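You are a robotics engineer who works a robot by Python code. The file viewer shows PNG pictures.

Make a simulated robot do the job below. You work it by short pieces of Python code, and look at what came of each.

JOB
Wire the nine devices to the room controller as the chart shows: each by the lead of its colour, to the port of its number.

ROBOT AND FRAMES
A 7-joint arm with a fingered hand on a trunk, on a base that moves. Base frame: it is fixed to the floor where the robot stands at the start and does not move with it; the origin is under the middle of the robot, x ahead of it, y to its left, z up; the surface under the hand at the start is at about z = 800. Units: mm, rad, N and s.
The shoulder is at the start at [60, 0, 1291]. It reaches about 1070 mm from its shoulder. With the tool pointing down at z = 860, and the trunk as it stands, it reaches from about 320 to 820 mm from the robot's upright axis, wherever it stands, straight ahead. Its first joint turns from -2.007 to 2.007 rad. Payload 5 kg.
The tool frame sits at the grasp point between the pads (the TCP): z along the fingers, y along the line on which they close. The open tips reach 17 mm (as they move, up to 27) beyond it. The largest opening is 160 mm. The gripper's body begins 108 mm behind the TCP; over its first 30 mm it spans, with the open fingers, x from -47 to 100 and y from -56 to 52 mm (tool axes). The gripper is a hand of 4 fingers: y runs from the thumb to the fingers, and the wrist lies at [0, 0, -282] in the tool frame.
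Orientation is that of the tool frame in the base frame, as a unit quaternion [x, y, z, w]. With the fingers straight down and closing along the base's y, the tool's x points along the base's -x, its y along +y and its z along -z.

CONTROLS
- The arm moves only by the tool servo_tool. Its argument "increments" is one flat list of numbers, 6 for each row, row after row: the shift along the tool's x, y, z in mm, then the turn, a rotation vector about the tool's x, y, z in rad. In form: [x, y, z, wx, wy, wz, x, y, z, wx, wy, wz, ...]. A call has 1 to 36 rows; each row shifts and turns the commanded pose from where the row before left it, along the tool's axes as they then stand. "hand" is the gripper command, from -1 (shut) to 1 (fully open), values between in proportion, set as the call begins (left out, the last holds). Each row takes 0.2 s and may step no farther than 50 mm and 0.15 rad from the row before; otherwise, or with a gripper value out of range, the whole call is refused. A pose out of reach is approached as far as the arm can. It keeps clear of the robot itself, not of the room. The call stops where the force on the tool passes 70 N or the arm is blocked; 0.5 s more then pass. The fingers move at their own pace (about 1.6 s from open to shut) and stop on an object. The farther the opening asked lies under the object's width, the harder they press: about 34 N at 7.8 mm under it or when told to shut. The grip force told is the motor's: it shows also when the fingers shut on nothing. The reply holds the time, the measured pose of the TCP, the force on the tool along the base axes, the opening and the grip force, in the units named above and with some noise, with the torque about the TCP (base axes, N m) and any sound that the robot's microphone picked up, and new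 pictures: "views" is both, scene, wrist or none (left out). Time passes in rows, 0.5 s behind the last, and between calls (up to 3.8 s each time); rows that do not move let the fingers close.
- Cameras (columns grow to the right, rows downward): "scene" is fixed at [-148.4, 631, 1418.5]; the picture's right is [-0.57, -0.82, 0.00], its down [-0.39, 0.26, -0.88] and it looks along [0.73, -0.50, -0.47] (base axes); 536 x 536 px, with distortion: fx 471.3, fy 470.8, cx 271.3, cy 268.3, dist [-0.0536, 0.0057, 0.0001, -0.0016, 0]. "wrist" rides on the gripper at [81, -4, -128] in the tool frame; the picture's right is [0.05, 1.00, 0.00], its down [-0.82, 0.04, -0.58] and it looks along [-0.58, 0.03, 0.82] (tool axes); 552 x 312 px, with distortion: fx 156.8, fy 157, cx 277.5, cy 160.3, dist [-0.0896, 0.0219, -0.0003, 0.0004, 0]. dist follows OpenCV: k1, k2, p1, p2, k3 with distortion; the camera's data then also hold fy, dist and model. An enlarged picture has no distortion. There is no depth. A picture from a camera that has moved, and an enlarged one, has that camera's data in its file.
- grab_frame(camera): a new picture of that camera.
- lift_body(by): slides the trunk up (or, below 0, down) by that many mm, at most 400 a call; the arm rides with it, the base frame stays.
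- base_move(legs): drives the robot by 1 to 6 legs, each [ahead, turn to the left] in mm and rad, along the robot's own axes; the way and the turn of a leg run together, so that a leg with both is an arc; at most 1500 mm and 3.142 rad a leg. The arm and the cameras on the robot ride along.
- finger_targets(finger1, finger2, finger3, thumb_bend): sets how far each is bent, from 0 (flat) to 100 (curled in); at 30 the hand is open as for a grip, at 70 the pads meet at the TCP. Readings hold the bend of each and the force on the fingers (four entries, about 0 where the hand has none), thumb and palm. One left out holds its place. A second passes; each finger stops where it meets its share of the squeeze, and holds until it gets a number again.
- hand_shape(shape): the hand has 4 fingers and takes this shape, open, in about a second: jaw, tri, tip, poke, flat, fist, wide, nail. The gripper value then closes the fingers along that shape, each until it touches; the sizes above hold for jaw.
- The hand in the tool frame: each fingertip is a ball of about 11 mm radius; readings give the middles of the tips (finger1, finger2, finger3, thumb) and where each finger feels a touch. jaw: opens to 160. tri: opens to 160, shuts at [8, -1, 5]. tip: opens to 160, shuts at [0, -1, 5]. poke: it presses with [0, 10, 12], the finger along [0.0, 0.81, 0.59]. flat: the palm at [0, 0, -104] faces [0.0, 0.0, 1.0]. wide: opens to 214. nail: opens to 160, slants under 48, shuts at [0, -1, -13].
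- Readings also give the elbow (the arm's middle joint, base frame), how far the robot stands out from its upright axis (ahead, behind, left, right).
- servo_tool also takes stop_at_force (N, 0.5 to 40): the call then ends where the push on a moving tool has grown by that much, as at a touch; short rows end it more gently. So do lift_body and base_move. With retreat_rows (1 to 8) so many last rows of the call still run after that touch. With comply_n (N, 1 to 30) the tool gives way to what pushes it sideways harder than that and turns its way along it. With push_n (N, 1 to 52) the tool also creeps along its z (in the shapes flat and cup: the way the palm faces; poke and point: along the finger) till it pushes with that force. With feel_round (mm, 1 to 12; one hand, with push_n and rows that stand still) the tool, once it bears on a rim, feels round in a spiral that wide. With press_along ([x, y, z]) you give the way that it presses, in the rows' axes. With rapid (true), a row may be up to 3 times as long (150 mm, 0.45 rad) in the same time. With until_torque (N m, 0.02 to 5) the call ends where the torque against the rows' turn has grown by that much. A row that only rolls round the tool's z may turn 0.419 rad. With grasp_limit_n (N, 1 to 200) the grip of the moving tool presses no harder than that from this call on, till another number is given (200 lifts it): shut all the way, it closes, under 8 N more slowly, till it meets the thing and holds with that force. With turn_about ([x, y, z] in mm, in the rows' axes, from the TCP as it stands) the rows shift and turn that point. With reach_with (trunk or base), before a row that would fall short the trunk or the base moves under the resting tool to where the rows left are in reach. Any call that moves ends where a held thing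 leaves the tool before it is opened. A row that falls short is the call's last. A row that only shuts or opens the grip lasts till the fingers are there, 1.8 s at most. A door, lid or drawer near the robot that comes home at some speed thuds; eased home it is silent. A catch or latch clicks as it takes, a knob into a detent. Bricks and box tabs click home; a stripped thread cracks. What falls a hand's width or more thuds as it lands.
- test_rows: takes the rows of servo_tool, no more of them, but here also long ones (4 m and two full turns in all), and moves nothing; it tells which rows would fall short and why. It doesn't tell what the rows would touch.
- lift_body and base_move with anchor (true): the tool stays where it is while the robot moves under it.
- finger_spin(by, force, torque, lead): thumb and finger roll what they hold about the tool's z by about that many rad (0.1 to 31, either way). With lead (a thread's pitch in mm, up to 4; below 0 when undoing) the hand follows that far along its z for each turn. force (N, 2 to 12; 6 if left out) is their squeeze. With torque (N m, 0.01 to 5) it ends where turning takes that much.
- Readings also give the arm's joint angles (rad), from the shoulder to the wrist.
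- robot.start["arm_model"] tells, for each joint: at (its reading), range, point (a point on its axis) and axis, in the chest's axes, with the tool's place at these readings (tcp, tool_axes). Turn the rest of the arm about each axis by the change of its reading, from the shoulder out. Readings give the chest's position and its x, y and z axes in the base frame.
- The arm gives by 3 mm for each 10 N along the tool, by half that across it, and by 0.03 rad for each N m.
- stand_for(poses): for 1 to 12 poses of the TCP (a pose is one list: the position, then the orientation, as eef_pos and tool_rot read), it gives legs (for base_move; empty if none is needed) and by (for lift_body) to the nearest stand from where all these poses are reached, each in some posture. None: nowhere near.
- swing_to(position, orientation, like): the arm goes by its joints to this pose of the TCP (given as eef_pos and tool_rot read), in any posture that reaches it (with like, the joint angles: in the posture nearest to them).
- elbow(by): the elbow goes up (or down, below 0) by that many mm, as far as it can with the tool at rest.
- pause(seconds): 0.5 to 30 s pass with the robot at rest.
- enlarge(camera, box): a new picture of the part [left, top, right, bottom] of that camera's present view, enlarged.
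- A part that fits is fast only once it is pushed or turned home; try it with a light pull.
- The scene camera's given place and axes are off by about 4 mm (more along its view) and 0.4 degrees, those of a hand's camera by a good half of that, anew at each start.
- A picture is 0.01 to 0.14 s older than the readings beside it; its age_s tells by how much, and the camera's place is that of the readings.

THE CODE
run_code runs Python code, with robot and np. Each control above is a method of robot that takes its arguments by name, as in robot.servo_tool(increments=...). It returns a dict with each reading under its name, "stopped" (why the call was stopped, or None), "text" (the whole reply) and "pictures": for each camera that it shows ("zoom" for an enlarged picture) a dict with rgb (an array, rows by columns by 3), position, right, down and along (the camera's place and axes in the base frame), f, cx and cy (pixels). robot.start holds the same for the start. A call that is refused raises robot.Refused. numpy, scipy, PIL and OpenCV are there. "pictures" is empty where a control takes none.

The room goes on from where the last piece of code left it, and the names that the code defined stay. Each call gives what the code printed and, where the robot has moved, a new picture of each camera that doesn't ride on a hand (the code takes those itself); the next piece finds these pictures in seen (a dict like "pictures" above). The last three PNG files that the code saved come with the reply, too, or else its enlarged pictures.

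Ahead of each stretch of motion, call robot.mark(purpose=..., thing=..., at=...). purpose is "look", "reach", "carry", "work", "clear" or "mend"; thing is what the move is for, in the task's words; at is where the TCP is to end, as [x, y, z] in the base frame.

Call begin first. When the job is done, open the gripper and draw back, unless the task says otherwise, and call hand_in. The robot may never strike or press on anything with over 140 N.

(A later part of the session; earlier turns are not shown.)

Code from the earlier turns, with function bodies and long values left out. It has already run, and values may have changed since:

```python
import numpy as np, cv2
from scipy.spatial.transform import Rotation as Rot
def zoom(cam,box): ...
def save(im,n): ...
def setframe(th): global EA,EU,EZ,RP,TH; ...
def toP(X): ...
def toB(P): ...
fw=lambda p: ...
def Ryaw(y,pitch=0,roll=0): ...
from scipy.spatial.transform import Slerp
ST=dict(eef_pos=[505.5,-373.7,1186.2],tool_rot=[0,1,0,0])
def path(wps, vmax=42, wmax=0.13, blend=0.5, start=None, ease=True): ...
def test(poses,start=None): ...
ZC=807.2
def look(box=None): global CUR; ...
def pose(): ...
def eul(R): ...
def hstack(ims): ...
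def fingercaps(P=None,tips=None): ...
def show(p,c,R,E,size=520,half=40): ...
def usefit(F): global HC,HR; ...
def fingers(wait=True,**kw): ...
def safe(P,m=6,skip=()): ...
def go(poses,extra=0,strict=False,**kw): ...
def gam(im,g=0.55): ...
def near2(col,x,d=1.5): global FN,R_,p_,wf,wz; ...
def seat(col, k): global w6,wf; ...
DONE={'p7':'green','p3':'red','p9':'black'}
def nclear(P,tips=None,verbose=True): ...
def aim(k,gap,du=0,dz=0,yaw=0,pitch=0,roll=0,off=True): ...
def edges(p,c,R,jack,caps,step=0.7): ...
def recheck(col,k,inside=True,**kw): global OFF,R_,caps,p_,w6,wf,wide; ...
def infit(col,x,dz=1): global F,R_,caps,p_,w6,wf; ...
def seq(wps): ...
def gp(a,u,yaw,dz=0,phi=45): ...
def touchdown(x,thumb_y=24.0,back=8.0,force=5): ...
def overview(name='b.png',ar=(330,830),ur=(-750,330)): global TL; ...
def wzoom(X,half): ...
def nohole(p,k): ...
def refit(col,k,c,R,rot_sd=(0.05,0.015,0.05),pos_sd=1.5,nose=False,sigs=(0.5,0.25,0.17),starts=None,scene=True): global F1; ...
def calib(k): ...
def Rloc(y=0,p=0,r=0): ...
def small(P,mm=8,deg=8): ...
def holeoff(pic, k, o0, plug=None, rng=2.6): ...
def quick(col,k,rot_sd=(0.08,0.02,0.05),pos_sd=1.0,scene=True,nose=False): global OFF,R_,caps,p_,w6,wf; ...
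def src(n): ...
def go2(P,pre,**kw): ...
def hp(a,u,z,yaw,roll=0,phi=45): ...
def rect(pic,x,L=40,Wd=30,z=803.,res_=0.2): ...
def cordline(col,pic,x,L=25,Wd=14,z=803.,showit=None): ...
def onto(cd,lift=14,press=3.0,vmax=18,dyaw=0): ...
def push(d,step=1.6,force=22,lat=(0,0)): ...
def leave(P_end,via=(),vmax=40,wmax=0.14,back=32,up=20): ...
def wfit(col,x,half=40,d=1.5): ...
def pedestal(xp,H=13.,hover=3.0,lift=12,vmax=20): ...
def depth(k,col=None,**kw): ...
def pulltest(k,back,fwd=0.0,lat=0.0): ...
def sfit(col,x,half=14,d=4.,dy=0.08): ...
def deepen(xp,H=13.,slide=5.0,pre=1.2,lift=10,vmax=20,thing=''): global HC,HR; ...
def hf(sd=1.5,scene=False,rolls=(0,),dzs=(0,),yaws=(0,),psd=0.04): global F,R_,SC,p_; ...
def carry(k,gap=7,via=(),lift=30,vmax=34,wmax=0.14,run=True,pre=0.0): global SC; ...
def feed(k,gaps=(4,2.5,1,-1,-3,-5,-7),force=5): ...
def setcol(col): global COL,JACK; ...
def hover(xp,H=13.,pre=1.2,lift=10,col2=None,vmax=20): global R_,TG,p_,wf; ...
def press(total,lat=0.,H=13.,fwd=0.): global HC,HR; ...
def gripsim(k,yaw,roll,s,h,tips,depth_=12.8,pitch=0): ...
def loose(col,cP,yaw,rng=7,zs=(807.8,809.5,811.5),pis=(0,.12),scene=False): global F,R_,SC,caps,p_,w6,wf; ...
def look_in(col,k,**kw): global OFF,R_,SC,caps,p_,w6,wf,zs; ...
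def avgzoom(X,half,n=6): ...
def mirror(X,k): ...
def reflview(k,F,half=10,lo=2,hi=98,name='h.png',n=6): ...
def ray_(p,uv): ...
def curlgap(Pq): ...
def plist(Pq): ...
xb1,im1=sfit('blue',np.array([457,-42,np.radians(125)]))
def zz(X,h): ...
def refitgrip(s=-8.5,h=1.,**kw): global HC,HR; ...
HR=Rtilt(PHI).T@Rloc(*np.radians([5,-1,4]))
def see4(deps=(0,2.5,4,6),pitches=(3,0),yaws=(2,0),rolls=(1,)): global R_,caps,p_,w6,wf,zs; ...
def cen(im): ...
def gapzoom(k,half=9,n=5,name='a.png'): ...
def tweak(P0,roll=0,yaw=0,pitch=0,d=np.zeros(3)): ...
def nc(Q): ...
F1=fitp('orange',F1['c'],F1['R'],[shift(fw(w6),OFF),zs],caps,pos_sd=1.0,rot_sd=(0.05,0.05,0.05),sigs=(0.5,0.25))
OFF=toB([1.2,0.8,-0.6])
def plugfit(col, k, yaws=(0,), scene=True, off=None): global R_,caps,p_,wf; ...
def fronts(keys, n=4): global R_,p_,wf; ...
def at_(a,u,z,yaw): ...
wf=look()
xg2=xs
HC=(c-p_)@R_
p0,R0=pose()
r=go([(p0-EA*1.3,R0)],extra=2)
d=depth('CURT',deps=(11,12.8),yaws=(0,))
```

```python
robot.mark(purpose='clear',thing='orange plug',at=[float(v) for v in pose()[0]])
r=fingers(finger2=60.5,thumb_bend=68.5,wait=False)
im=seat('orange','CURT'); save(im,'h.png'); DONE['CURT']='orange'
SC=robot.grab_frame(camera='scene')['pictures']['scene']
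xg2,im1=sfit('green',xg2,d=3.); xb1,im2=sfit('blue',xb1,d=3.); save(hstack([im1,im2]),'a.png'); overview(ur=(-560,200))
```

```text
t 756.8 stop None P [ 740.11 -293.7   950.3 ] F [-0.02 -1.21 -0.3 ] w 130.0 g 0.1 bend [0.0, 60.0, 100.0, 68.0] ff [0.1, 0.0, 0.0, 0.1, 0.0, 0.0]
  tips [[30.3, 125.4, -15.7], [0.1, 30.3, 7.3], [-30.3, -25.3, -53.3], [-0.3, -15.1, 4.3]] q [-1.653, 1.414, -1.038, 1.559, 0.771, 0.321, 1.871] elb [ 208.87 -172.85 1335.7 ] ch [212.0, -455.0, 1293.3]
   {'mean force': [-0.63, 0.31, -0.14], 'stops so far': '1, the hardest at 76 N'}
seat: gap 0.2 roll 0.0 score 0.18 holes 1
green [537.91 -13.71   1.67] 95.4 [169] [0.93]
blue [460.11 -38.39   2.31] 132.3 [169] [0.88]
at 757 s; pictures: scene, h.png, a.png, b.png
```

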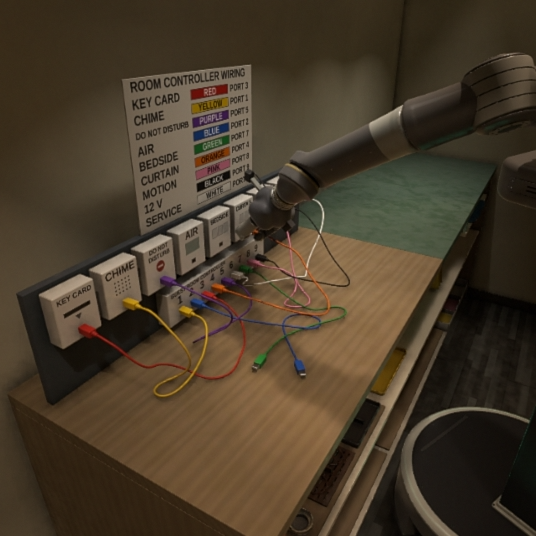

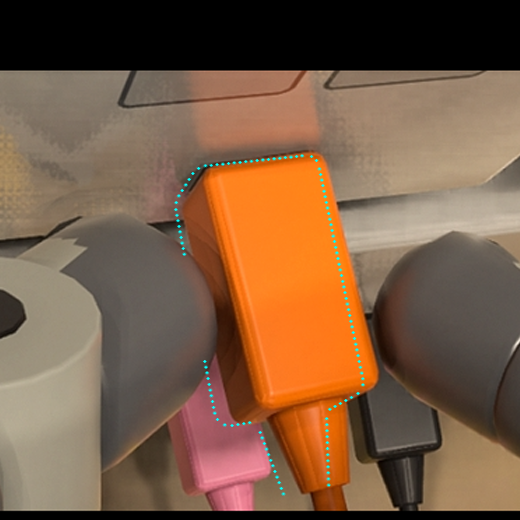

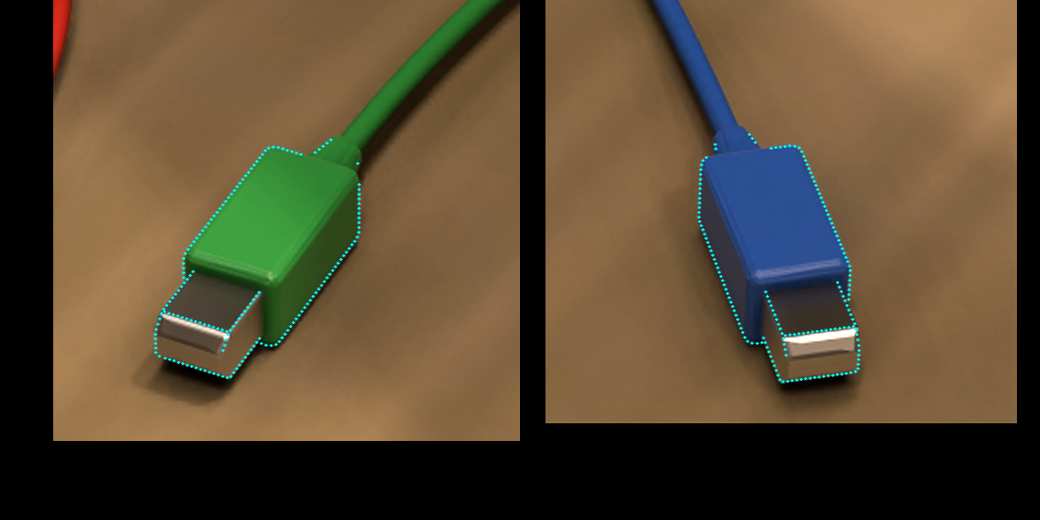

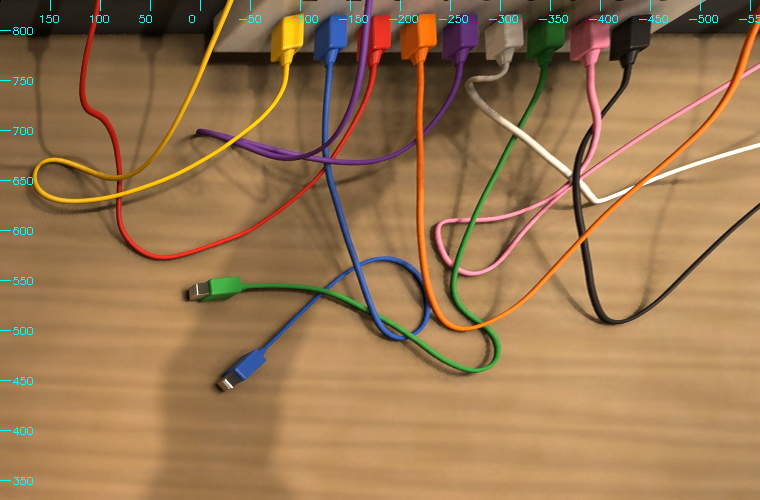

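```python
setcol('green'); x=xg2.copy(); Pe=gp(*x,dz=16)
P=safe(leave([(Pe[0]+EZ*22-Ryaw(x[2])[:,0]*10,Pe[1]),Pe],via=[hp(625,-205,980,18),hp(555,-95,920,68)],vmax=38),m=2.5); t=test(P)['text']; assert t.startswith('every row')
robot.mark(purpose='reach',thing='green plug',at=[float(v) for v in Pe[0]])
r=go(P); fingers(finger2=64,thumb_bend=63.5); x=near2('green',x); save(wf['rgb'],'w.png')
```

```text
{'table': (15.6, 'thtip', 17), 'dev': (18.9, 'thtip', 0)}
18 every row is in reach
fingertips at the last pose, as now bent (base frame): [[603.0, 284.0, 868.0], [522.0, 231.0, 830.0], [508.0, 148.0, 852.0], [485.0, 206.0, 833.0]]
t 760.9 stop None P [541.62 -22.88 836.23] F [-0.84 -0.38  0.4 ] w 132.3 g 0.1 bend [0.0, 60.0, 100.0, 68.0] ff [0.0, 0.0, 0.1, 0.0, 0.0, 0.0]
  tips [[30.3, 125.4, -15.7], [0.2, 30.9, 5.6], [-30.3, -25.3, -53.3], [0.4, -16.8, 3.4]] q [-0.846, 1.279, 0.141, 1.407, -1.588, -0.702, 2.457] elb [ 394.22 -357.83 1370.4 ] ch [212.0, -454.7, 1293.5]
   {"joints allow a turn about the tool's z of": [0.524, -5.411], 'stops so far': '1, the hardest at 76 N'}
t 761.9 stop None P [541.73 -22.64 835.93] F [-0.23  0.22 -0.3 ] w 141.8 g 0.0 bend [0.0, 64.0, 100.0, 63.0] ff [0.1, 0.0, 0.0, 0.1, 0.0, 0.0]
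  tips [[30.3, 125.4, -15.7], [0.1, 23.8, 6.3], [-30.3, -25.3, -53.3], [-0.2, -27.3, 3.9]] q [-0.846, 1.281, 0.143, 1.407, -1.587, -0.7, 2.454] elb [ 393.42 -357.9  1366.8 ] ch [212.0, -454.7, 1293.5]
   {'mean force': [0.23, 0.05, -0.14], 'stops so far': '1, the hardest at 76 N'}
green [537.97 -13.11   1.66] 807.816797542552 [193] [0.94] tips in plug frame: finger [ -5.26 -26.64  23.71] thumb [-7.25 24.45 25.26]
at 762 s; pictures: scene, a.png, w.png
```

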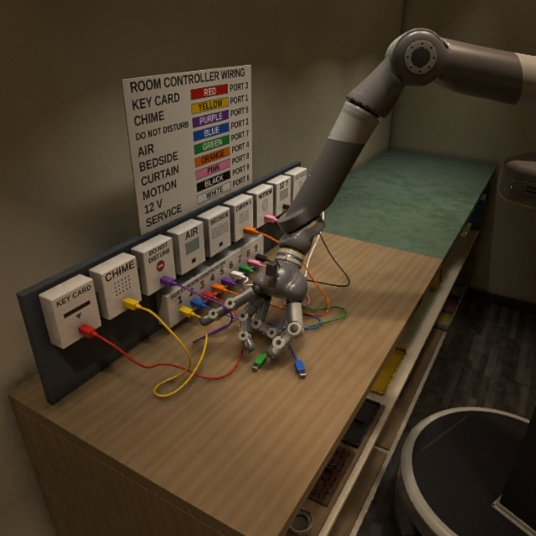

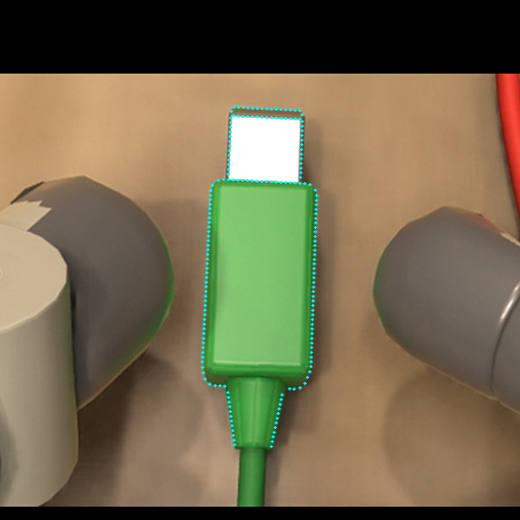

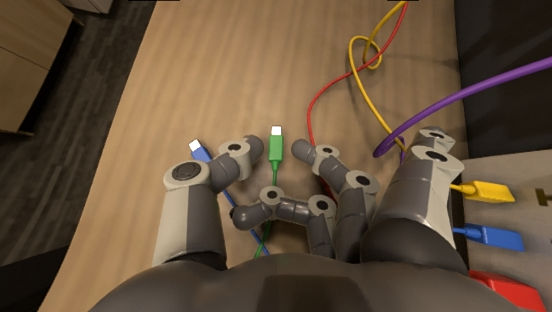

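```python
r=touchdown(x,thumb_y=26.5,back=9,force=4); print(r['touch'])
assert r['touch'][3] is not None or r['touch'][1] is not None
fingers(finger2=69.5,thumb_bend=69.5,wait=False); F=infit('green',x)
SC=robot.grab_frame(camera='scene')['pictures']['scene']; xb1,im2=sfit('blue',xb1,d=2.); save(im2,'b.png')
P,TG,hm=pedestal(xb1,13.,hover=3,lift=10,vmax=20); safe(P); test(P)
```

```text
t 763.8 stop stopped in row 7: the force on the tool changed by as much as was asked; the commanded pose now lies on the row's line, as far along as the tool got P [540.59 -24.82 817.16] F [ 0.77 -0.47  2.  ] w 141.8 g 0.4 bend [0.0, 64.0, 100.0, 63.0] ff [0.0, 0.1, 0.0, 0.0, 1.8, 0.0]
  tips [[30.3, 125.4, -15.7], [0.1, 23.8, 6.3], [-30.3, -25.3, -53.3], [-0.2, -27.3, 3.9]] q [-0.843, 1.318, 0.145, 1.384, -1.576, -0.696, 2.431] elb [ 398.02 -359.4  1350.4 ] ch [211.9, -454.8, 1293.4]
   {'touch': [None, None, None, [-7.4, -29.9, 19.2]], "joints allow a turn about the tool's z of": [0.524, -5.411], 'stops so far': '1, the hardest at 76 N', 'stopped in row 7': "the force on the tool changed by as much as was asked; the commanded pose now lies on the row's line, as far along as the tool got"}
[None, None, None, [-7.4, -29.9, 19.2]]
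t 764.9 stop None P [539.86 -25.05 820.14] F [ 1.55 -1.39  6.8 ] w 134.5 g 11.7 bend [0.0, 67.0, 100.0, 70.0] ff [0.0, 8.7, 0.0, 0.0, 14.2, 0.0]
  tips [[30.3, 125.4, -15.7], [-0.2, 14.7, 8.0], [-30.3, -25.3, -53.3], [0.0, -19.1, 7.1]] q [-0.843, 1.314, 0.145, 1.384, -1.58, -0.702, 2.436] elb [ 398.82 -357.23 1353.7 ] ch [211.6, -455.2, 1293.3]
   {'mean force': [-0.02, -0.9, 4.16], 'touch': [None, [0.5, 6.8, 7.3], None, [-4.4, -13.9, 13.1]], 'stops so far': '1, the hardest at 76 N'}
plug [537.84 -11.77 808.46] ypr [93.99  3.33  0.89] [141] [0.89]
tips in plug frame: finger [ -7.76 -15.53   5.65] thumb [-9.22 18.25  5.99]
blue [459.68 -37.67   2.33] 133.6 [170] [0.89]
{'table': (9.8, 'thtip', 0)}
8 every row is in reach
fingertips at the last pose, as now bent (base frame): [[470.0, 284.0, 865.0], [436.0, 178.0, 827.0], [483.0, 119.0, 849.0], [425.0, 146.0, 828.0]]
at 765 s; pictures: scene, a.png, b.png
```

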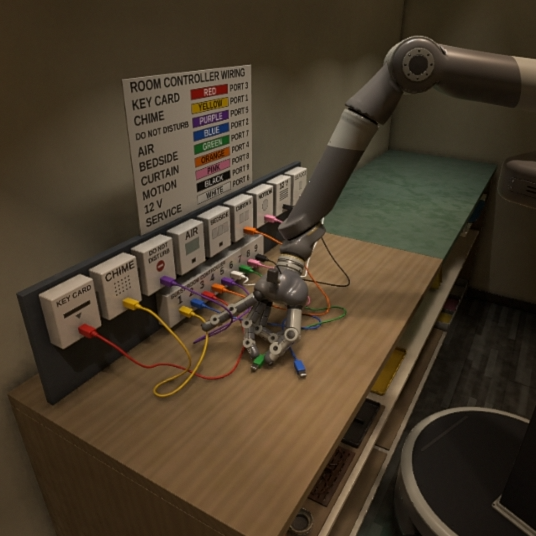

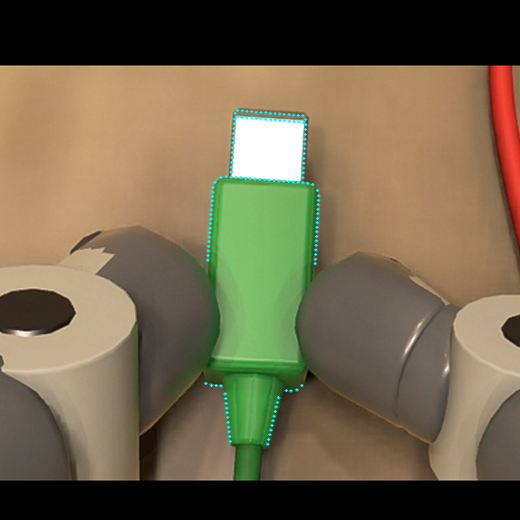

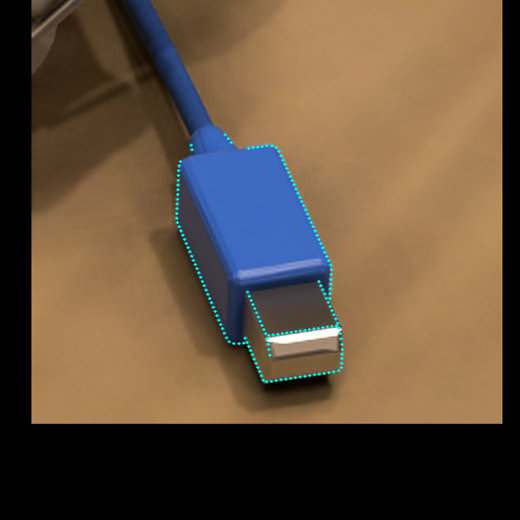

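```python
p0,R0=pose(); y0=eul(R0@HR)[0]
f,t=np.array(ST['fingertips'][1]),np.array(ST['fingertips'][3]); m=((f+t)/2-HC)@HR; pt=HC+HR[:,0]*m[0]
yg=np.degrees(xb1[2]); TG=at_(xb1[0],xb1[1],ZC+13,yg)
W=[(p0+EZ*21-EA*4,R0),at_(488,-40,ZC+24,101),at_(xb1[0]+2,xb1[1]-1,ZC+24,yg-2),(TG[0]+EZ*4,TG[1])]
P=safe(path(W,vmax=20,wmax=0.13)); assert test(P)['text'].startswith('every row')
robot.mark(purpose='work',thing='green plug',at=[float(v) for v in TG[0]-EZ*5])
r=go2(P,EZ*1.5); p_,R_=pose(); print('err',(p_-TG[0])@(TG[1]@HR))
hf()
SC=robot.grab_frame(camera='scene')['pictures']['scene']; xs,im2=sfit('blue',xb1,d=2.,half=24)
w=fw(wzoom(p_+R_@HC-R_@HR[:,0]*8,60)); c=toB([xs[0],xs[1],ZC]); R=Ryaw(xs[2])
save(hstack([im2,show(w,c,R,edges(w,c,R,False,[]),half=45)]),'b.png')
```

```text
{'table': (9.5, 'thtip', 0)}
10 every row is in reach
fingertips at the last pose, as now bent (base frame): [[470.0, 284.0, 866.0], [436.0, 178.0, 828.0], [483.0, 118.0, 851.0], [425.0, 146.0, 829.0]]
t 767.5 stop None P [464.4  -37.33 835.21] F [1.55 0.48 1.2 ] w 137.9 g 8.7 bend [0.0, 68.0, 100.0, 70.0] ff [0.1, 8.5, 0.0, 0.1, 8.4, 0.0]
  tips [[30.3, 127.6, -17.3], [0.0, 13.5, 7.0], [-30.3, -25.3, -53.3], [-0.2, -20.4, 7.6]] q [-0.939, 1.379, 0.047, 1.131, -1.95, -1.241, 2.655] elb [ 386.05 -329.89 1329.6 ] ch [210.6, -455.1, 1293.3]
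   {'touch': [None, [0.5, 6.2, 9.1], None, [-1.6, -9.8, 9.6]], "joints allow a turn about the tool's z of": [0.349, -5.934], 'stops so far': '1, the hardest at 76 N'}
err [ 1.7  -2.51  3.37]
plug [453.78 -28.5  823.04] ypr [129.08   4.04  -6.45] off [0. 0. 0.] [141] [0.84]
tips in plug frame: finger [ -7.74 -16.25   4.87] thumb [-10.83  17.37   8.  ]
rel to hand [-5.78  4.21 -6.68]
blue [460.13 -33.75   2.61] 149.5 [177] [0.47]
at 767 s; pictures: scene, a.png, b.png
```

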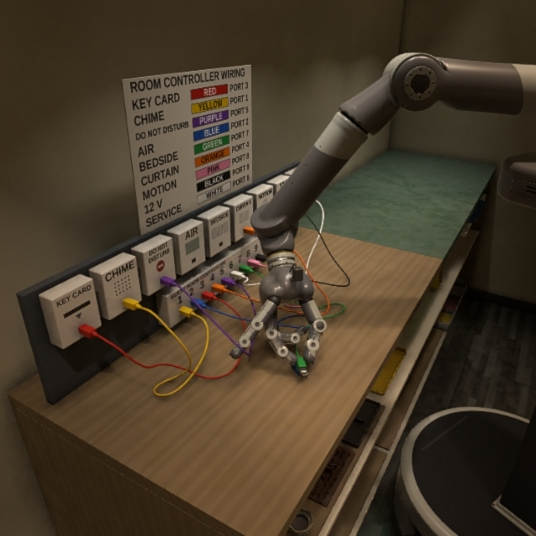

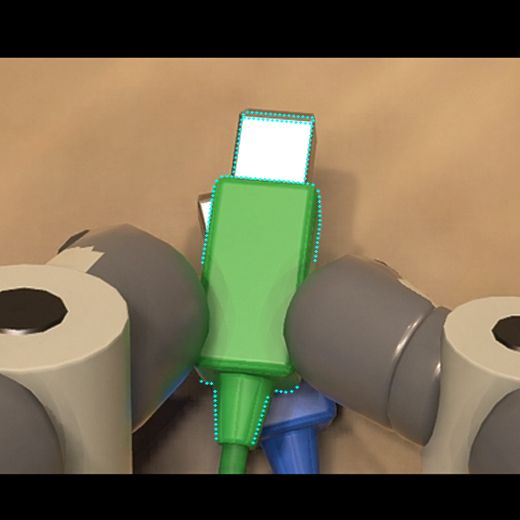

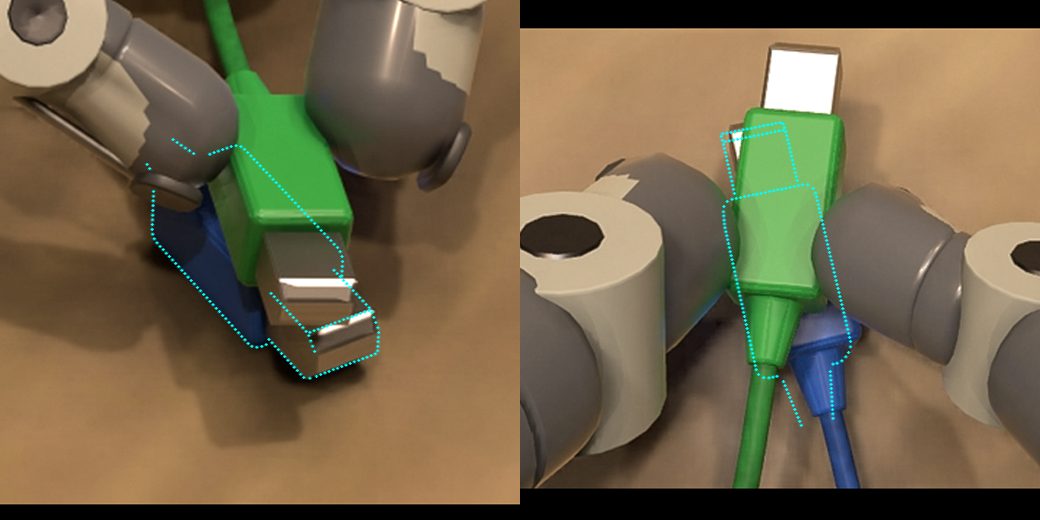

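```python
wf=look(); save(cv2.resize(wf['rgb'],None,fx=2,fy=2,interpolation=cv2.INTER_CUBIC),'w.png')
z=zoom('scene',[150,255,320,400]); save(gam(z['rgb']) if True else z['rgb'],'b.png'); print(ST['finger forces'],ST['touch'])
```

```text
[0.1, 8.5, 0.0, 0.1, 8.4, 0.0] [None, [0.5, 6.2, 9.1], None, [-1.6, -9.8, 9.6]]
at 767 s; pictures: w.png, b.png
```

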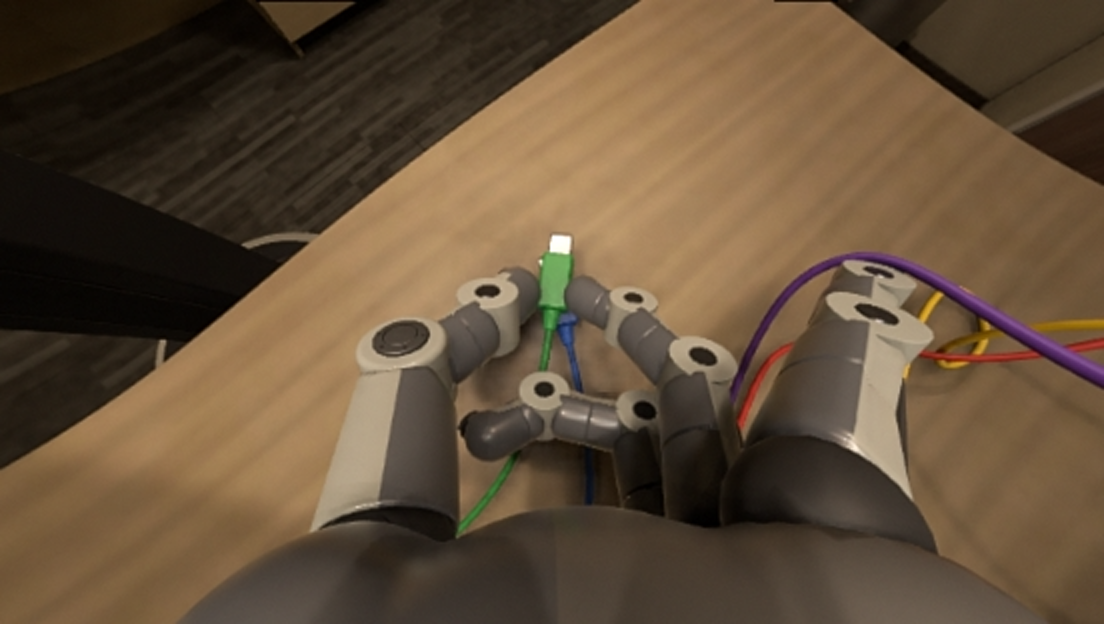

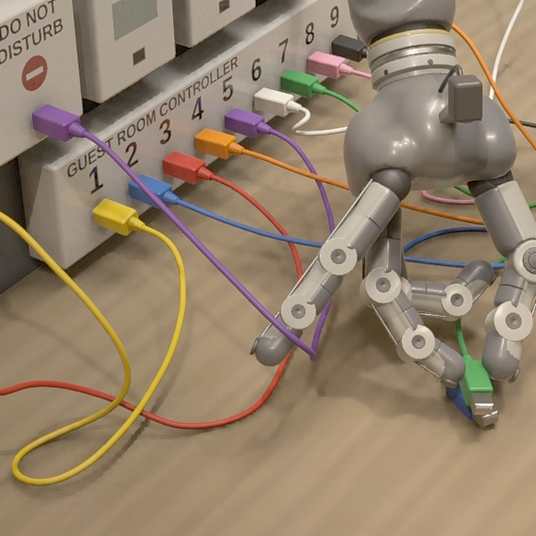

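```python
xb1=xs
r=press(8.5,lat=-2.0,fwd=0.); hf(rolls=(-.1,0))
```

```text
t 768.5 stop None P [466.16 -36.13 831.73] F [ 0.92  0.78 11.  ] w 138.4 g 9.6 bend [0.0, 69.0, 100.0, 69.0] ff [0.0, 10.0, 0.1, 0.0, 9.2, 0.0]
  tips [[30.3, 127.6, -17.3], [-0.1, 13.0, 6.1], [-30.3, -25.3, -53.3], [-0.2, -20.5, 7.6]] q [-0.939, 1.396, 0.047, 1.107, -1.946, -1.246, 2.658] elb [ 385.41 -327.49 1318.9 ] ch [211.3, -456.1, 1293.5]
   {'touch': [None, [0.3, 5.2, 7.0], None, [-0.4, -10.6, 6.7]], "joints allow a turn about the tool's z of": [0.349, -5.934], 'stops so far': '1, the hardest at 76 N'}
pads [ -8.03 -15.15   6.37] [-10.41  18.28   5.25]
plug [454.47 -28.62 821.35] ypr [129.64   3.26   0.78] off [0. 0. 0.] [140] [0.9]
tips in plug frame: finger [ -8.15 -16.7    5.79] thumb [-10.09  16.74   4.11]
rel to hand [-5.14  3.61  0.73]
at 769 s; pictures: scene, a.png
```

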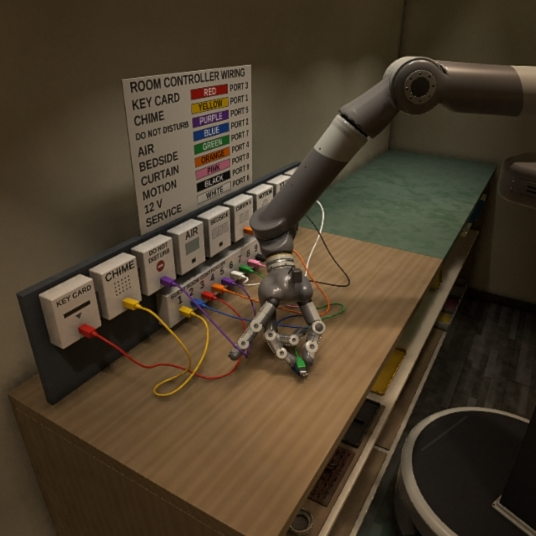

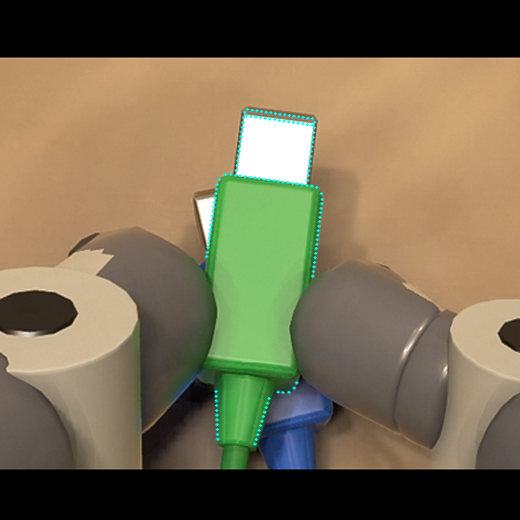

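```python
r=fingers(finger2=68.2,thumb_bend=68.0,wait=False)
look(); p_,R_=pose(); c=p_+R_@HC; print(toP(c)); c[2]=821.0; HC=(c-p_)@R_; hf(yaws=(0,.15,.3),rolls=(0,.1))
```

```text
t 769.8 stop None P [466.12 -37.22 826.6 ] F [ 0.48 -1.33  2.7 ] w 138.8 g 2.5 bend [0.0, 67.0, 100.0, 70.0] ff [0.1, 2.4, 0.0, 0.0, 3.2, 0.0]
  tips [[30.0, 127.2, -17.1], [0.0, 15.3, 6.7], [-30.3, -25.3, -53.3], [-0.2, -21.2, 9.1]] q [-0.941, 1.4, 0.047, 1.108, -1.946, -1.241, 2.653] elb [ 388.54 -329.07 1319.2 ] ch [212.5, -454.3, 1292.6]
   {'mean force': [1.38, 0.78, 3.32], 'touch': [None, [1.1, 6.0, 8.2], None, [-1.6, -9.7, 8.6]], 'stops so far': '1, the hardest at 76 N'}
[454.53 -29.57 816.09]
plug [454.93 -27.9  821.38] ypr [132.05   4.09   2.43] off [0. 0. 0.] [159] [0.9]
tips in plug frame: finger [ -8.91 -17.29   0.43] thumb [-8.9  19.14 -2.79]
rel to hand [-2.64  4.26  2.15]
at 770 s; pictures: scene, a.png
```

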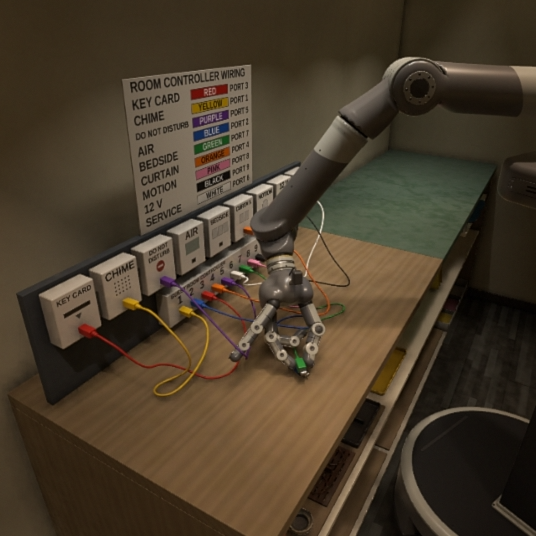

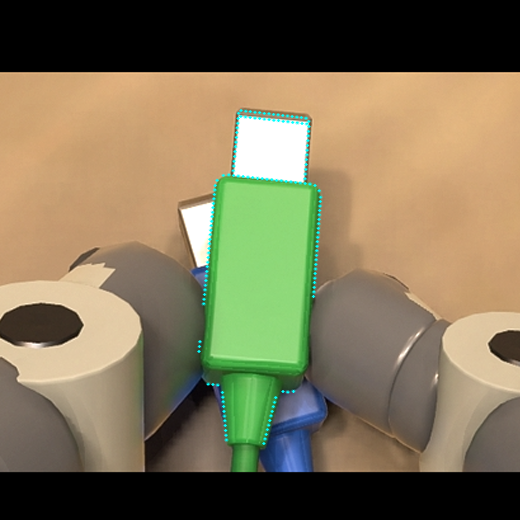

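```python
p0,R0=pose(); robot.mark(purpose='carry',thing='green plug',at=[float(v) for v in p0+EZ*11])
r=go([(p0+EZ*d,R0) for d in (3,7,11)]); hf()
r=fingers(finger2=72.5,thumb_bend=69.5,wait=False); hf(yaws=(0,.15,.3),rolls=(0,.1,.2))
```

```text
t 771.1 stop None P [465.45 -37.16 837.81] F [ 1.97 -0.27  0.3 ] w 138.3 g 3.8 bend [0.0, 67.0, 100.0, 69.0] ff [0.0, 3.5, 0.0, 0.0, 3.5, 0.1]
  tips [[30.3, 126.4, -17.2], [0.2, 14.5, 10.1], [-30.3, -25.3, -53.3], [-0.4, -20.6, 7.6]] q [-0.942, 1.375, 0.044, 1.129, -1.946, -1.244, 2.658] elb [ 386.51 -326.57 1330.7 ] ch [212.4, -454.1, 1292.5]
   {'touch': [None, [0.0, 5.9, 9.5], None, [0.2, -10.0, 9.0]], "joints allow a turn about the tool's z of": [0.349, -5.934], 'stops so far': '1, the hardest at 76 N'}
plug [453.39 -29.26 833.64] ypr [136.24   4.64   2.44] off [0. 0. 0.] [164] [0.88]
tips in plug frame: finger [ -6.99 -17.42  -2.72] thumb [-8.43 17.74 -2.88]
rel to hand [1.4  4.65 2.26]
t 771.9 stop None P [465.52 -37.33 837.72] F [ 1.26 -0.15 -0.1 ] w 127.7 g 7.8 bend [0.0, 63.0, 100.0, 68.0] ff [0.0, 8.5, 0.0, 0.0, 8.4, 0.0]
  tips [[30.3, 126.4, -17.2], [0.1, 22.5, 10.7], [-30.3, -25.3, -53.3], [-0.6, -10.4, 0.7]] q [-0.942, 1.375, 0.044, 1.127, -1.946, -1.246, 2.66] elb [ 382.96 -327.77 1329.2 ] ch [212.4, -454.2, 1292.6]
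   {'mean force': [0.77, 0.03, 0.11], 'touch': [None, [-0.3, 15.0, 6.4], None, [0.3, -1.7, 5.2]], 'stops so far': '1, the hardest at 76 N'}
plug [460.63 -26.25 835.81] ypr [150.88  -1.65  15.29] off [0. 0. 0.] [166] [0.77]
tips in plug frame: finger [ -8.69 -17.26  -0.89] thumb [-6.68 16.98 -3.38]
rel to hand [16.06 -1.57 15.11]
at 772 s; pictures: scene, a.png
```

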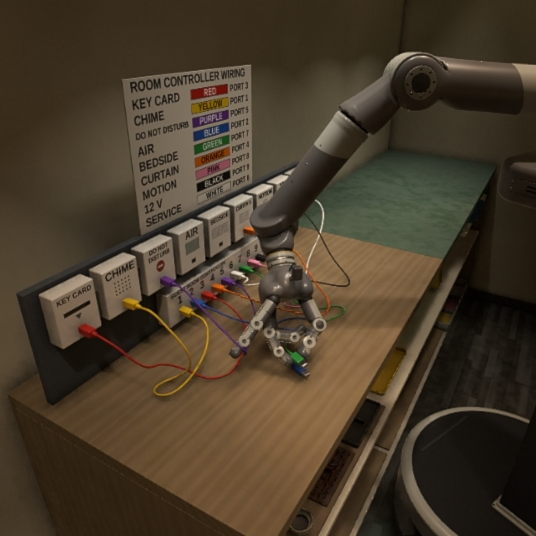

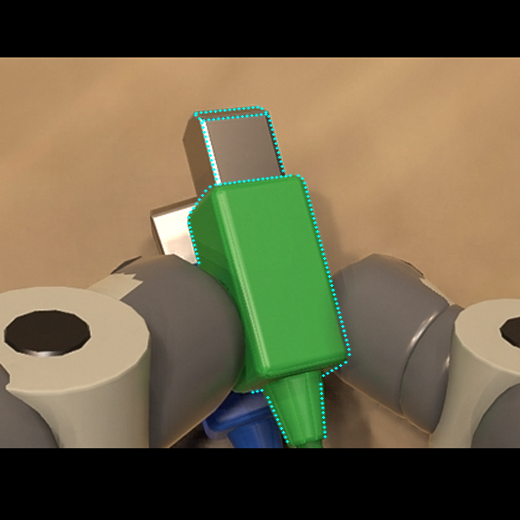

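```python
r=fingers(finger2=73.3,thumb_bend=70.8,wait=False); hf(yaws=(-.1,0,.1),rolls=(-.1,0,.1),scene=True)
A=aim('BED',-13); caps_=fingercaps(A)
for (a,b,r_),n in zip(caps_,['ftip','flink','fmid','fdip','ttip','tlink','tmid','tdip']): print(n,round(762.9-max(toP(a)[0],toP(b)[0])-r_,1),end='; ')
P=carry('BED',gap=8,via=[(490,-75,862,0.2),(535,-130,900,0.52),(600,-175,940,0.82)],lift=10,run=False)
f1=np.array(ST['fingertips'][0])
for p in P: print(toP(p[0]).round(),toP(p[0]+p[1]@f1).round())
```

```text
t 773.3 stop None P [465.53 -37.33 837.81] F [ 0.88  0.69 -0.1 ] w 131.9 g 12.4 bend [0.0, 66.0, 100.0, 68.0] ff [0.0, 12.1, 0.0, 0.0, 12.2, 0.0]
  tips [[30.3, 126.4, -17.2], [-0.2, 18.3, 8.3], [-30.3, -25.3, -53.3], [0.7, -14.9, 3.6]] q [-0.942, 1.375, 0.044, 1.127, -1.946, -1.246, 2.66] elb [ 382.96 -327.77 1329.2 ] ch [212.4, -454.2, 1292.6]
   {'mean force': [0.56, 0.18, -0.14], 'touch': [None, [0.2, 11.0, 6.4], None, [0.6, -6.1, 5.5]], 'stops so far': '1, the hardest at 76 N'}
plug [461.36 -26.33 834.7 ] ypr [151.26  -4.4   18.3 ] off [-0.41 -1.39 -0.55] [142, 169] [0.69, 0.77]
tips in plug frame: finger [ -9.17 -10.5    0.41] thumb [-2.07 21.56 -6.47]
rel to hand [16.44 -4.32 18.11]
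ftip 14.2; flink 15.2; fmid 31.0; fdip 23.9; ttip 5.1; tlink 6.1; tmid 12.3; tdip 3.2; {'table': (25.1, 'f2tip', 0), 'dev': (26.0, 'thtip', 20)}
21 every row is in reach
fingertips at the last pose, as now bent (base frame): [[751.0, 27.0, 1019.0], [738.0, 111.0, 947.0], [665.0, 155.0, 952.0], [727.0, 142.0, 943.0]]
{}
[466. -37. 844.] [555.  53. 878.]
[471. -46. 851.] [572.  31. 886.]
[479. -59. 856.] [589.   4. 892.]
[487. -70. 861.] [603. -22. 899.]
[495. -81. 867.] [616. -49. 906.]
[503. -90. 873.] [626. -74. 915.]
[510. -99. 879.] [ 633. -100.  923.]
[ 517. -108.  885.] [ 638. -125.  932.]
[ 525. -117.  891.] [ 642. -150.  941.]
[ 534. -126.  898.] [ 644. -174.  951.]
[ 543. -134.  905.] [ 645. -196.  960.]
[ 554. -143.  911.] [ 644. -217.  970.]
[ 565. -151.  918.] [ 643. -236.  979.]
[ 576. -158.  925.] [ 641. -253.  989.]
[ 587. -166.  932.] [ 637. -268.  998.]
[ 602. -174.  938.] [ 636. -281. 1006.]
[ 624. -181.  941.] [ 642. -291. 1010.]
[ 652. -186.  942.] [ 653. -297. 1012.]
[ 683. -188.  944.] [ 667. -296. 1016.]
[ 706. -188.  945.] [ 682. -294. 1018.]
[ 716. -188.  945.] [ 692. -294. 1018.]
at 774 s; pictures: scene, a.png
```

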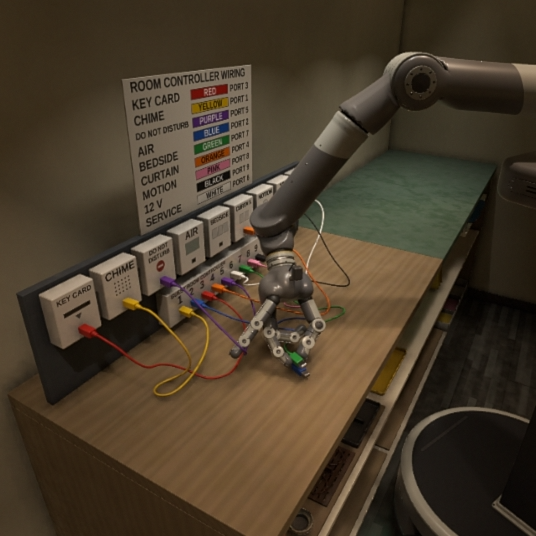

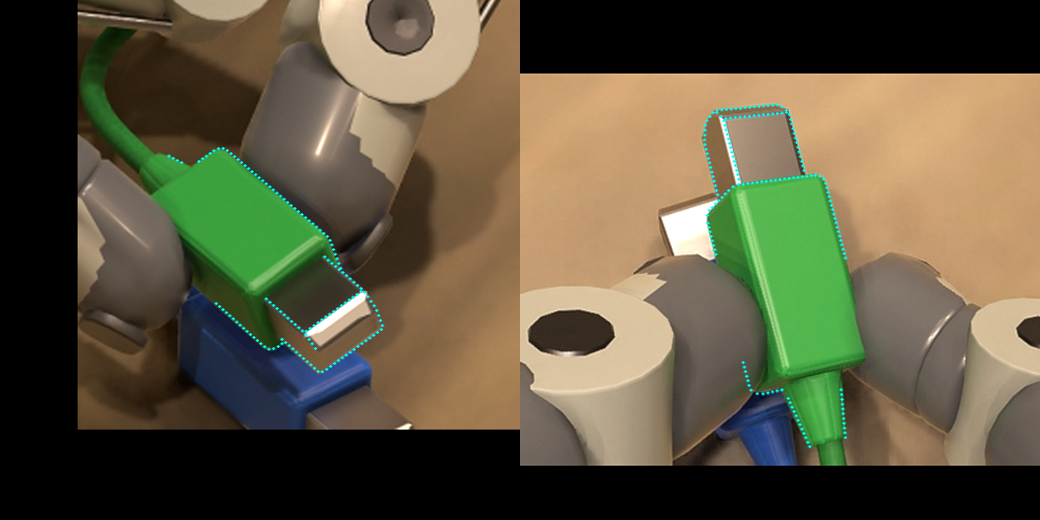

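```python
A=aim('BED',8); p0,R0=pose()
Ry=lambda d:Rot.from_rotvec([0,0,np.radians(d)]).as_matrix()
W=[(toB([470,-46,846]),Ry(-10)@R0),(toB([492,-85,850]),Ry(-45)@R0),(toB([510,-108,868]),Ry(-68)@R0)]
P=safe(path(W,vmax=26,wmax=0.13)); assert test(P)['text'].startswith('every row')
robot.mark(purpose='carry',thing='green plug to BEDSIDE',at=[float(v) for v in A[0]])
r=go(P); wf=look(); save(wf['rgb'],'w.png'); z=zoom('scene',[150,235,350,400]); save(gam(z['rgb']),'b.png'); hf(yaws=(-.1,0,.1),rolls=(-.1,0,.1),scene=True)
```

```text
{'table': (21.6, 'f2tip', 0)}
11 every row is in reach
fingertips at the last pose, as now bent (base frame): [[634.0, 132.0, 901.0], [531.0, 126.0, 861.0], [484.0, 59.0, 885.0], [499.0, 119.0, 868.0]]
t 776.4 stop None P [ 510.58 -110.09  869.69] F [-0.12 -0.49  1.  ] w 123.2 g 14.8 bend [0.0, 62.0, 100.0, 72.0] ff [0.1, 14.5, 0.0, 0.0, 14.7, 0.1]
  tips [[29.8, 126.4, -16.0], [0.1, 23.5, 10.3], [-30.3, -25.3, -53.3], [0.1, -7.3, 1.8]] q [-0.752, 1.063, 0.223, 1.967, -0.463, -0.653, 1.621] elb [ 387.29 -393.69 1448.5 ] ch [212.3, -454.1, 1292.2]
   {'touch': [None, [0.4, 17.6, 6.7], None, [-0.4, 1.2, 5.7]], "joints allow a turn about the tool's z of": [3.84, -4.189], 'stops so far': '1, the hardest at 76 N'}
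plug [ 519.96 -101.27  867.05] ypr [84.06 -4.36 17.17] off [-1.78  0.8  -0.5 ] [115, 164] [0.58, 0.78]
tips in plug frame: finger [ -9.46 -15.    -0.03] thumb [-5.61 16.51 -3.65]
rel to hand [17.23 -4.51 16.96]
at 776 s; pictures: scene, w.png, b.png, a.png
```

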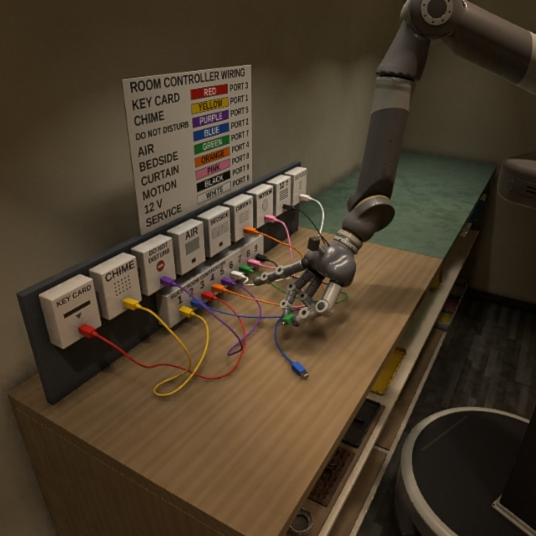

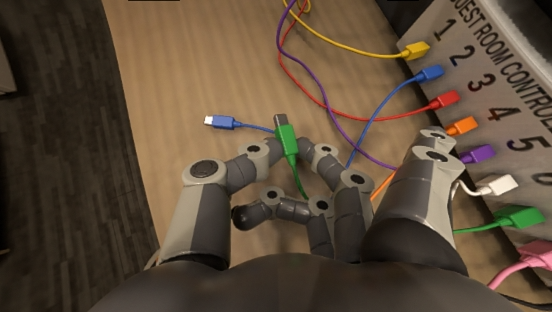

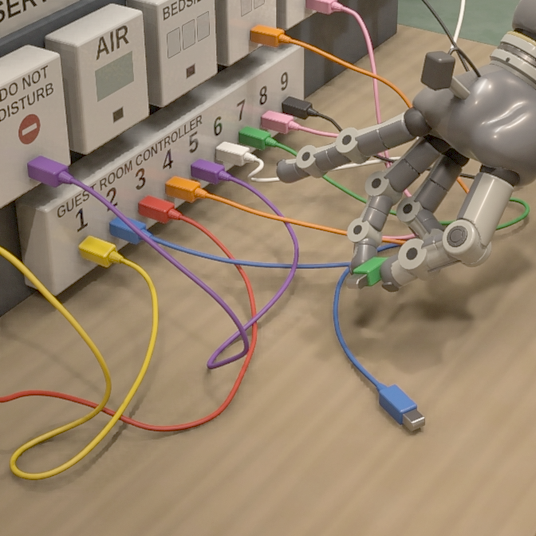

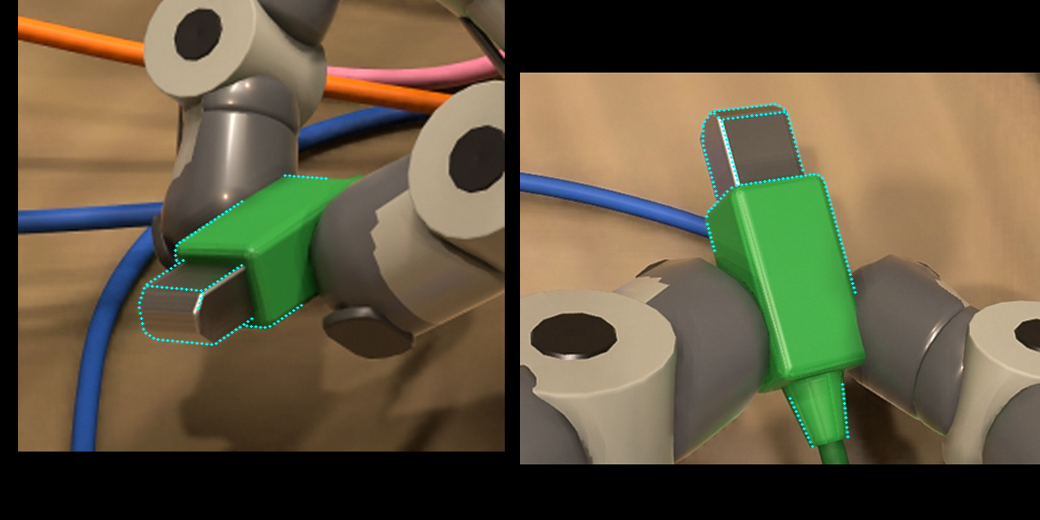

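```python
A=aim('BED',8); p0,R0=pose(); Rm=Slerp([0,1],Rot.from_matrix([R0,A[1]]))
W=[(toB([560,-152,918]),Rm(0.5).as_matrix()),(A[0]-EA*70-EZ*4,Rm(0.9).as_matrix()),(A[0]-EA*16,A[1]),A]
P=safe(path(W,vmax=32,wmax=0.14),m=5); assert test(P)['text'].startswith('every row'); print(nclear(aim('BED',-13)))
r=go(P); SC=robot.grab_frame(camera='scene')['pictures']['scene']; recheck('green','BED',inside=False,scene=False)
```

```text
{'dev': (29.5, 'thtip', 13)}
14 every row is in reach
fingertips at the last pose, as now bent (base frame): [[749.0, 27.0, 1013.0], [737.0, 112.0, 944.0], [664.0, 157.0, 951.0], [726.0, 143.0, 941.0]]
{}
t 779.7 stop None P [ 712.51 -188.    943.58] F [-0.05  0.13 -0.4 ] w 122.6 g 14.6 bend [0.0, 62.0, 100.0, 72.0] ff [0.1, 14.5, 0.1, 0.0, 14.5, 0.0]
  tips [[31.0, 125.9, -16.2], [0.1, 23.5, 10.3], [-30.3, -25.3, -53.3], [0.1, -7.3, 1.8]] q [-1.274, 1.216, -0.19, 1.196, 2.449, -0.981, 0.391] elb [ 302.35 -246.15 1389.8 ] ch [210.7, -454.3, 1294.5]
   {'touch': [None, [-0.6, 19.1, 7.2], None, [-0.4, 1.6, 4.1]], "joints allow a turn about the tool's z of": [2.793, -3.665], 'stops so far': '1, the hardest at 76 N'}
holes [('AIR', np.float64(1.04)), ('BED', np.float64(1.03))] off [1.44 0.34 0.02] res [ 0.01  0.05 -0.01 -0.06]
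predicted [-12.13  -0.75  -1.69] [-0.04 -0.26  0.13]
ypr [ 0.15 -1.21  2.45] [167] [0.66] tip [-12.23  -0.72  -0.71]
tips in plug frame: finger [ -9.42 -14.91   0.21] thumb [-5.52 16.41 -4.75]
at 780 s; pictures: scene, a.png
```

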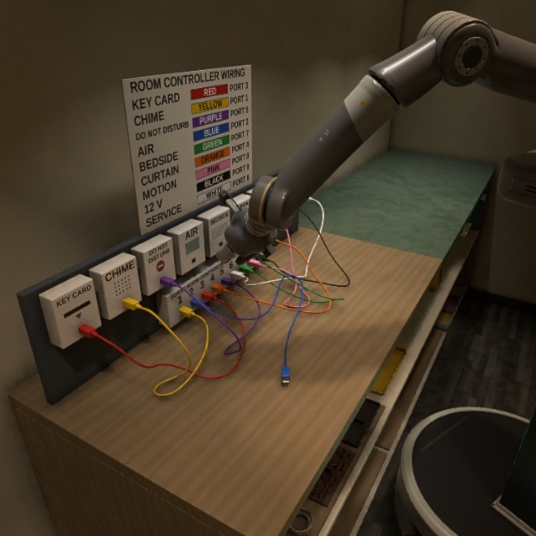

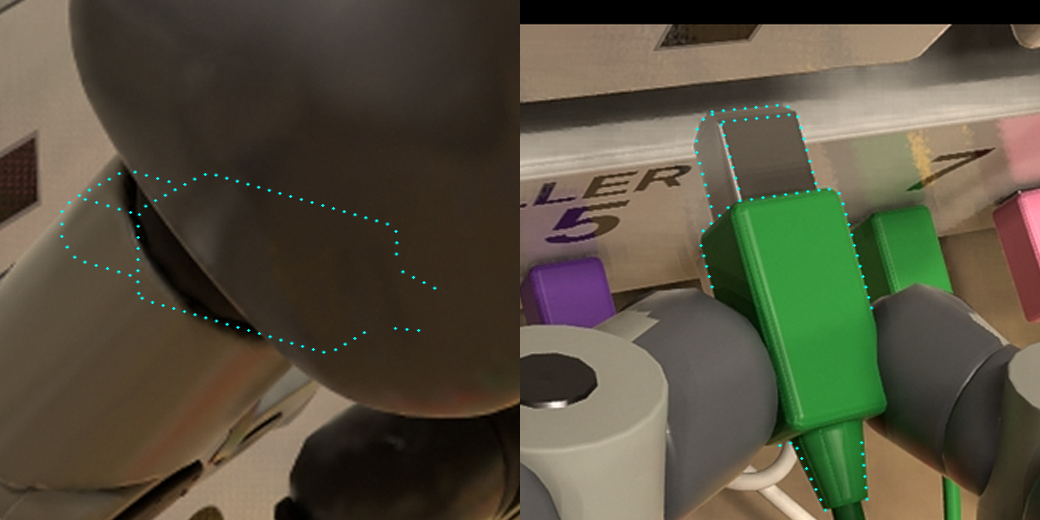

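```python
usefit(F1)
robot.mark(purpose='work',thing='green plug into BEDSIDE',at=[float(v) for v in aim('BED',-13)[0]])
r=go(small([aim('BED',g,roll=1.0) for g in (7,3.5,2)],mm=9))
d=quick('green','BED',scene=False); print(d)
```

```text
t 781.0 stop None P [ 723.12 -186.32  944.72] F [-0.44 -0.23  0.2 ] w 122.6 g 14.5 bend [0.0, 62.0, 100.0, 72.0] ff [0.1, 14.5, 0.1, 0.0, 14.5, 0.0]
  tips [[31.0, 125.9, -16.2], [0.1, 23.5, 10.3], [-30.3, -25.3, -53.3], [0.1, -7.3, 1.8]] q [-1.244, 1.243, -0.162, 1.124, 2.482, -1.035, 0.33] elb [ 312.7  -248.81 1382.2 ] ch [210.7, -454.3, 1294.5]
   {'touch': [None, [0.2, 19.3, 6.8], None, [0.1, 2.2, 4.9]], "joints allow a turn about the tool's z of": [2.793, -3.491], 'stops so far': '1, the hardest at 76 N'}
hole edges 25.1 off [ 0.8   0.12 -0.12]
ypr [0.37 0.24 1.57] [164] [0.7] tip [-2.35  0.96 -0.27]
tips in plug frame: finger [ -9.44 -14.89   0.42] thumb [-5.5  16.37 -4.9 ]
[-2.35  0.96 -0.27]
at 781 s; pictures: scene, a.png, h.png
```

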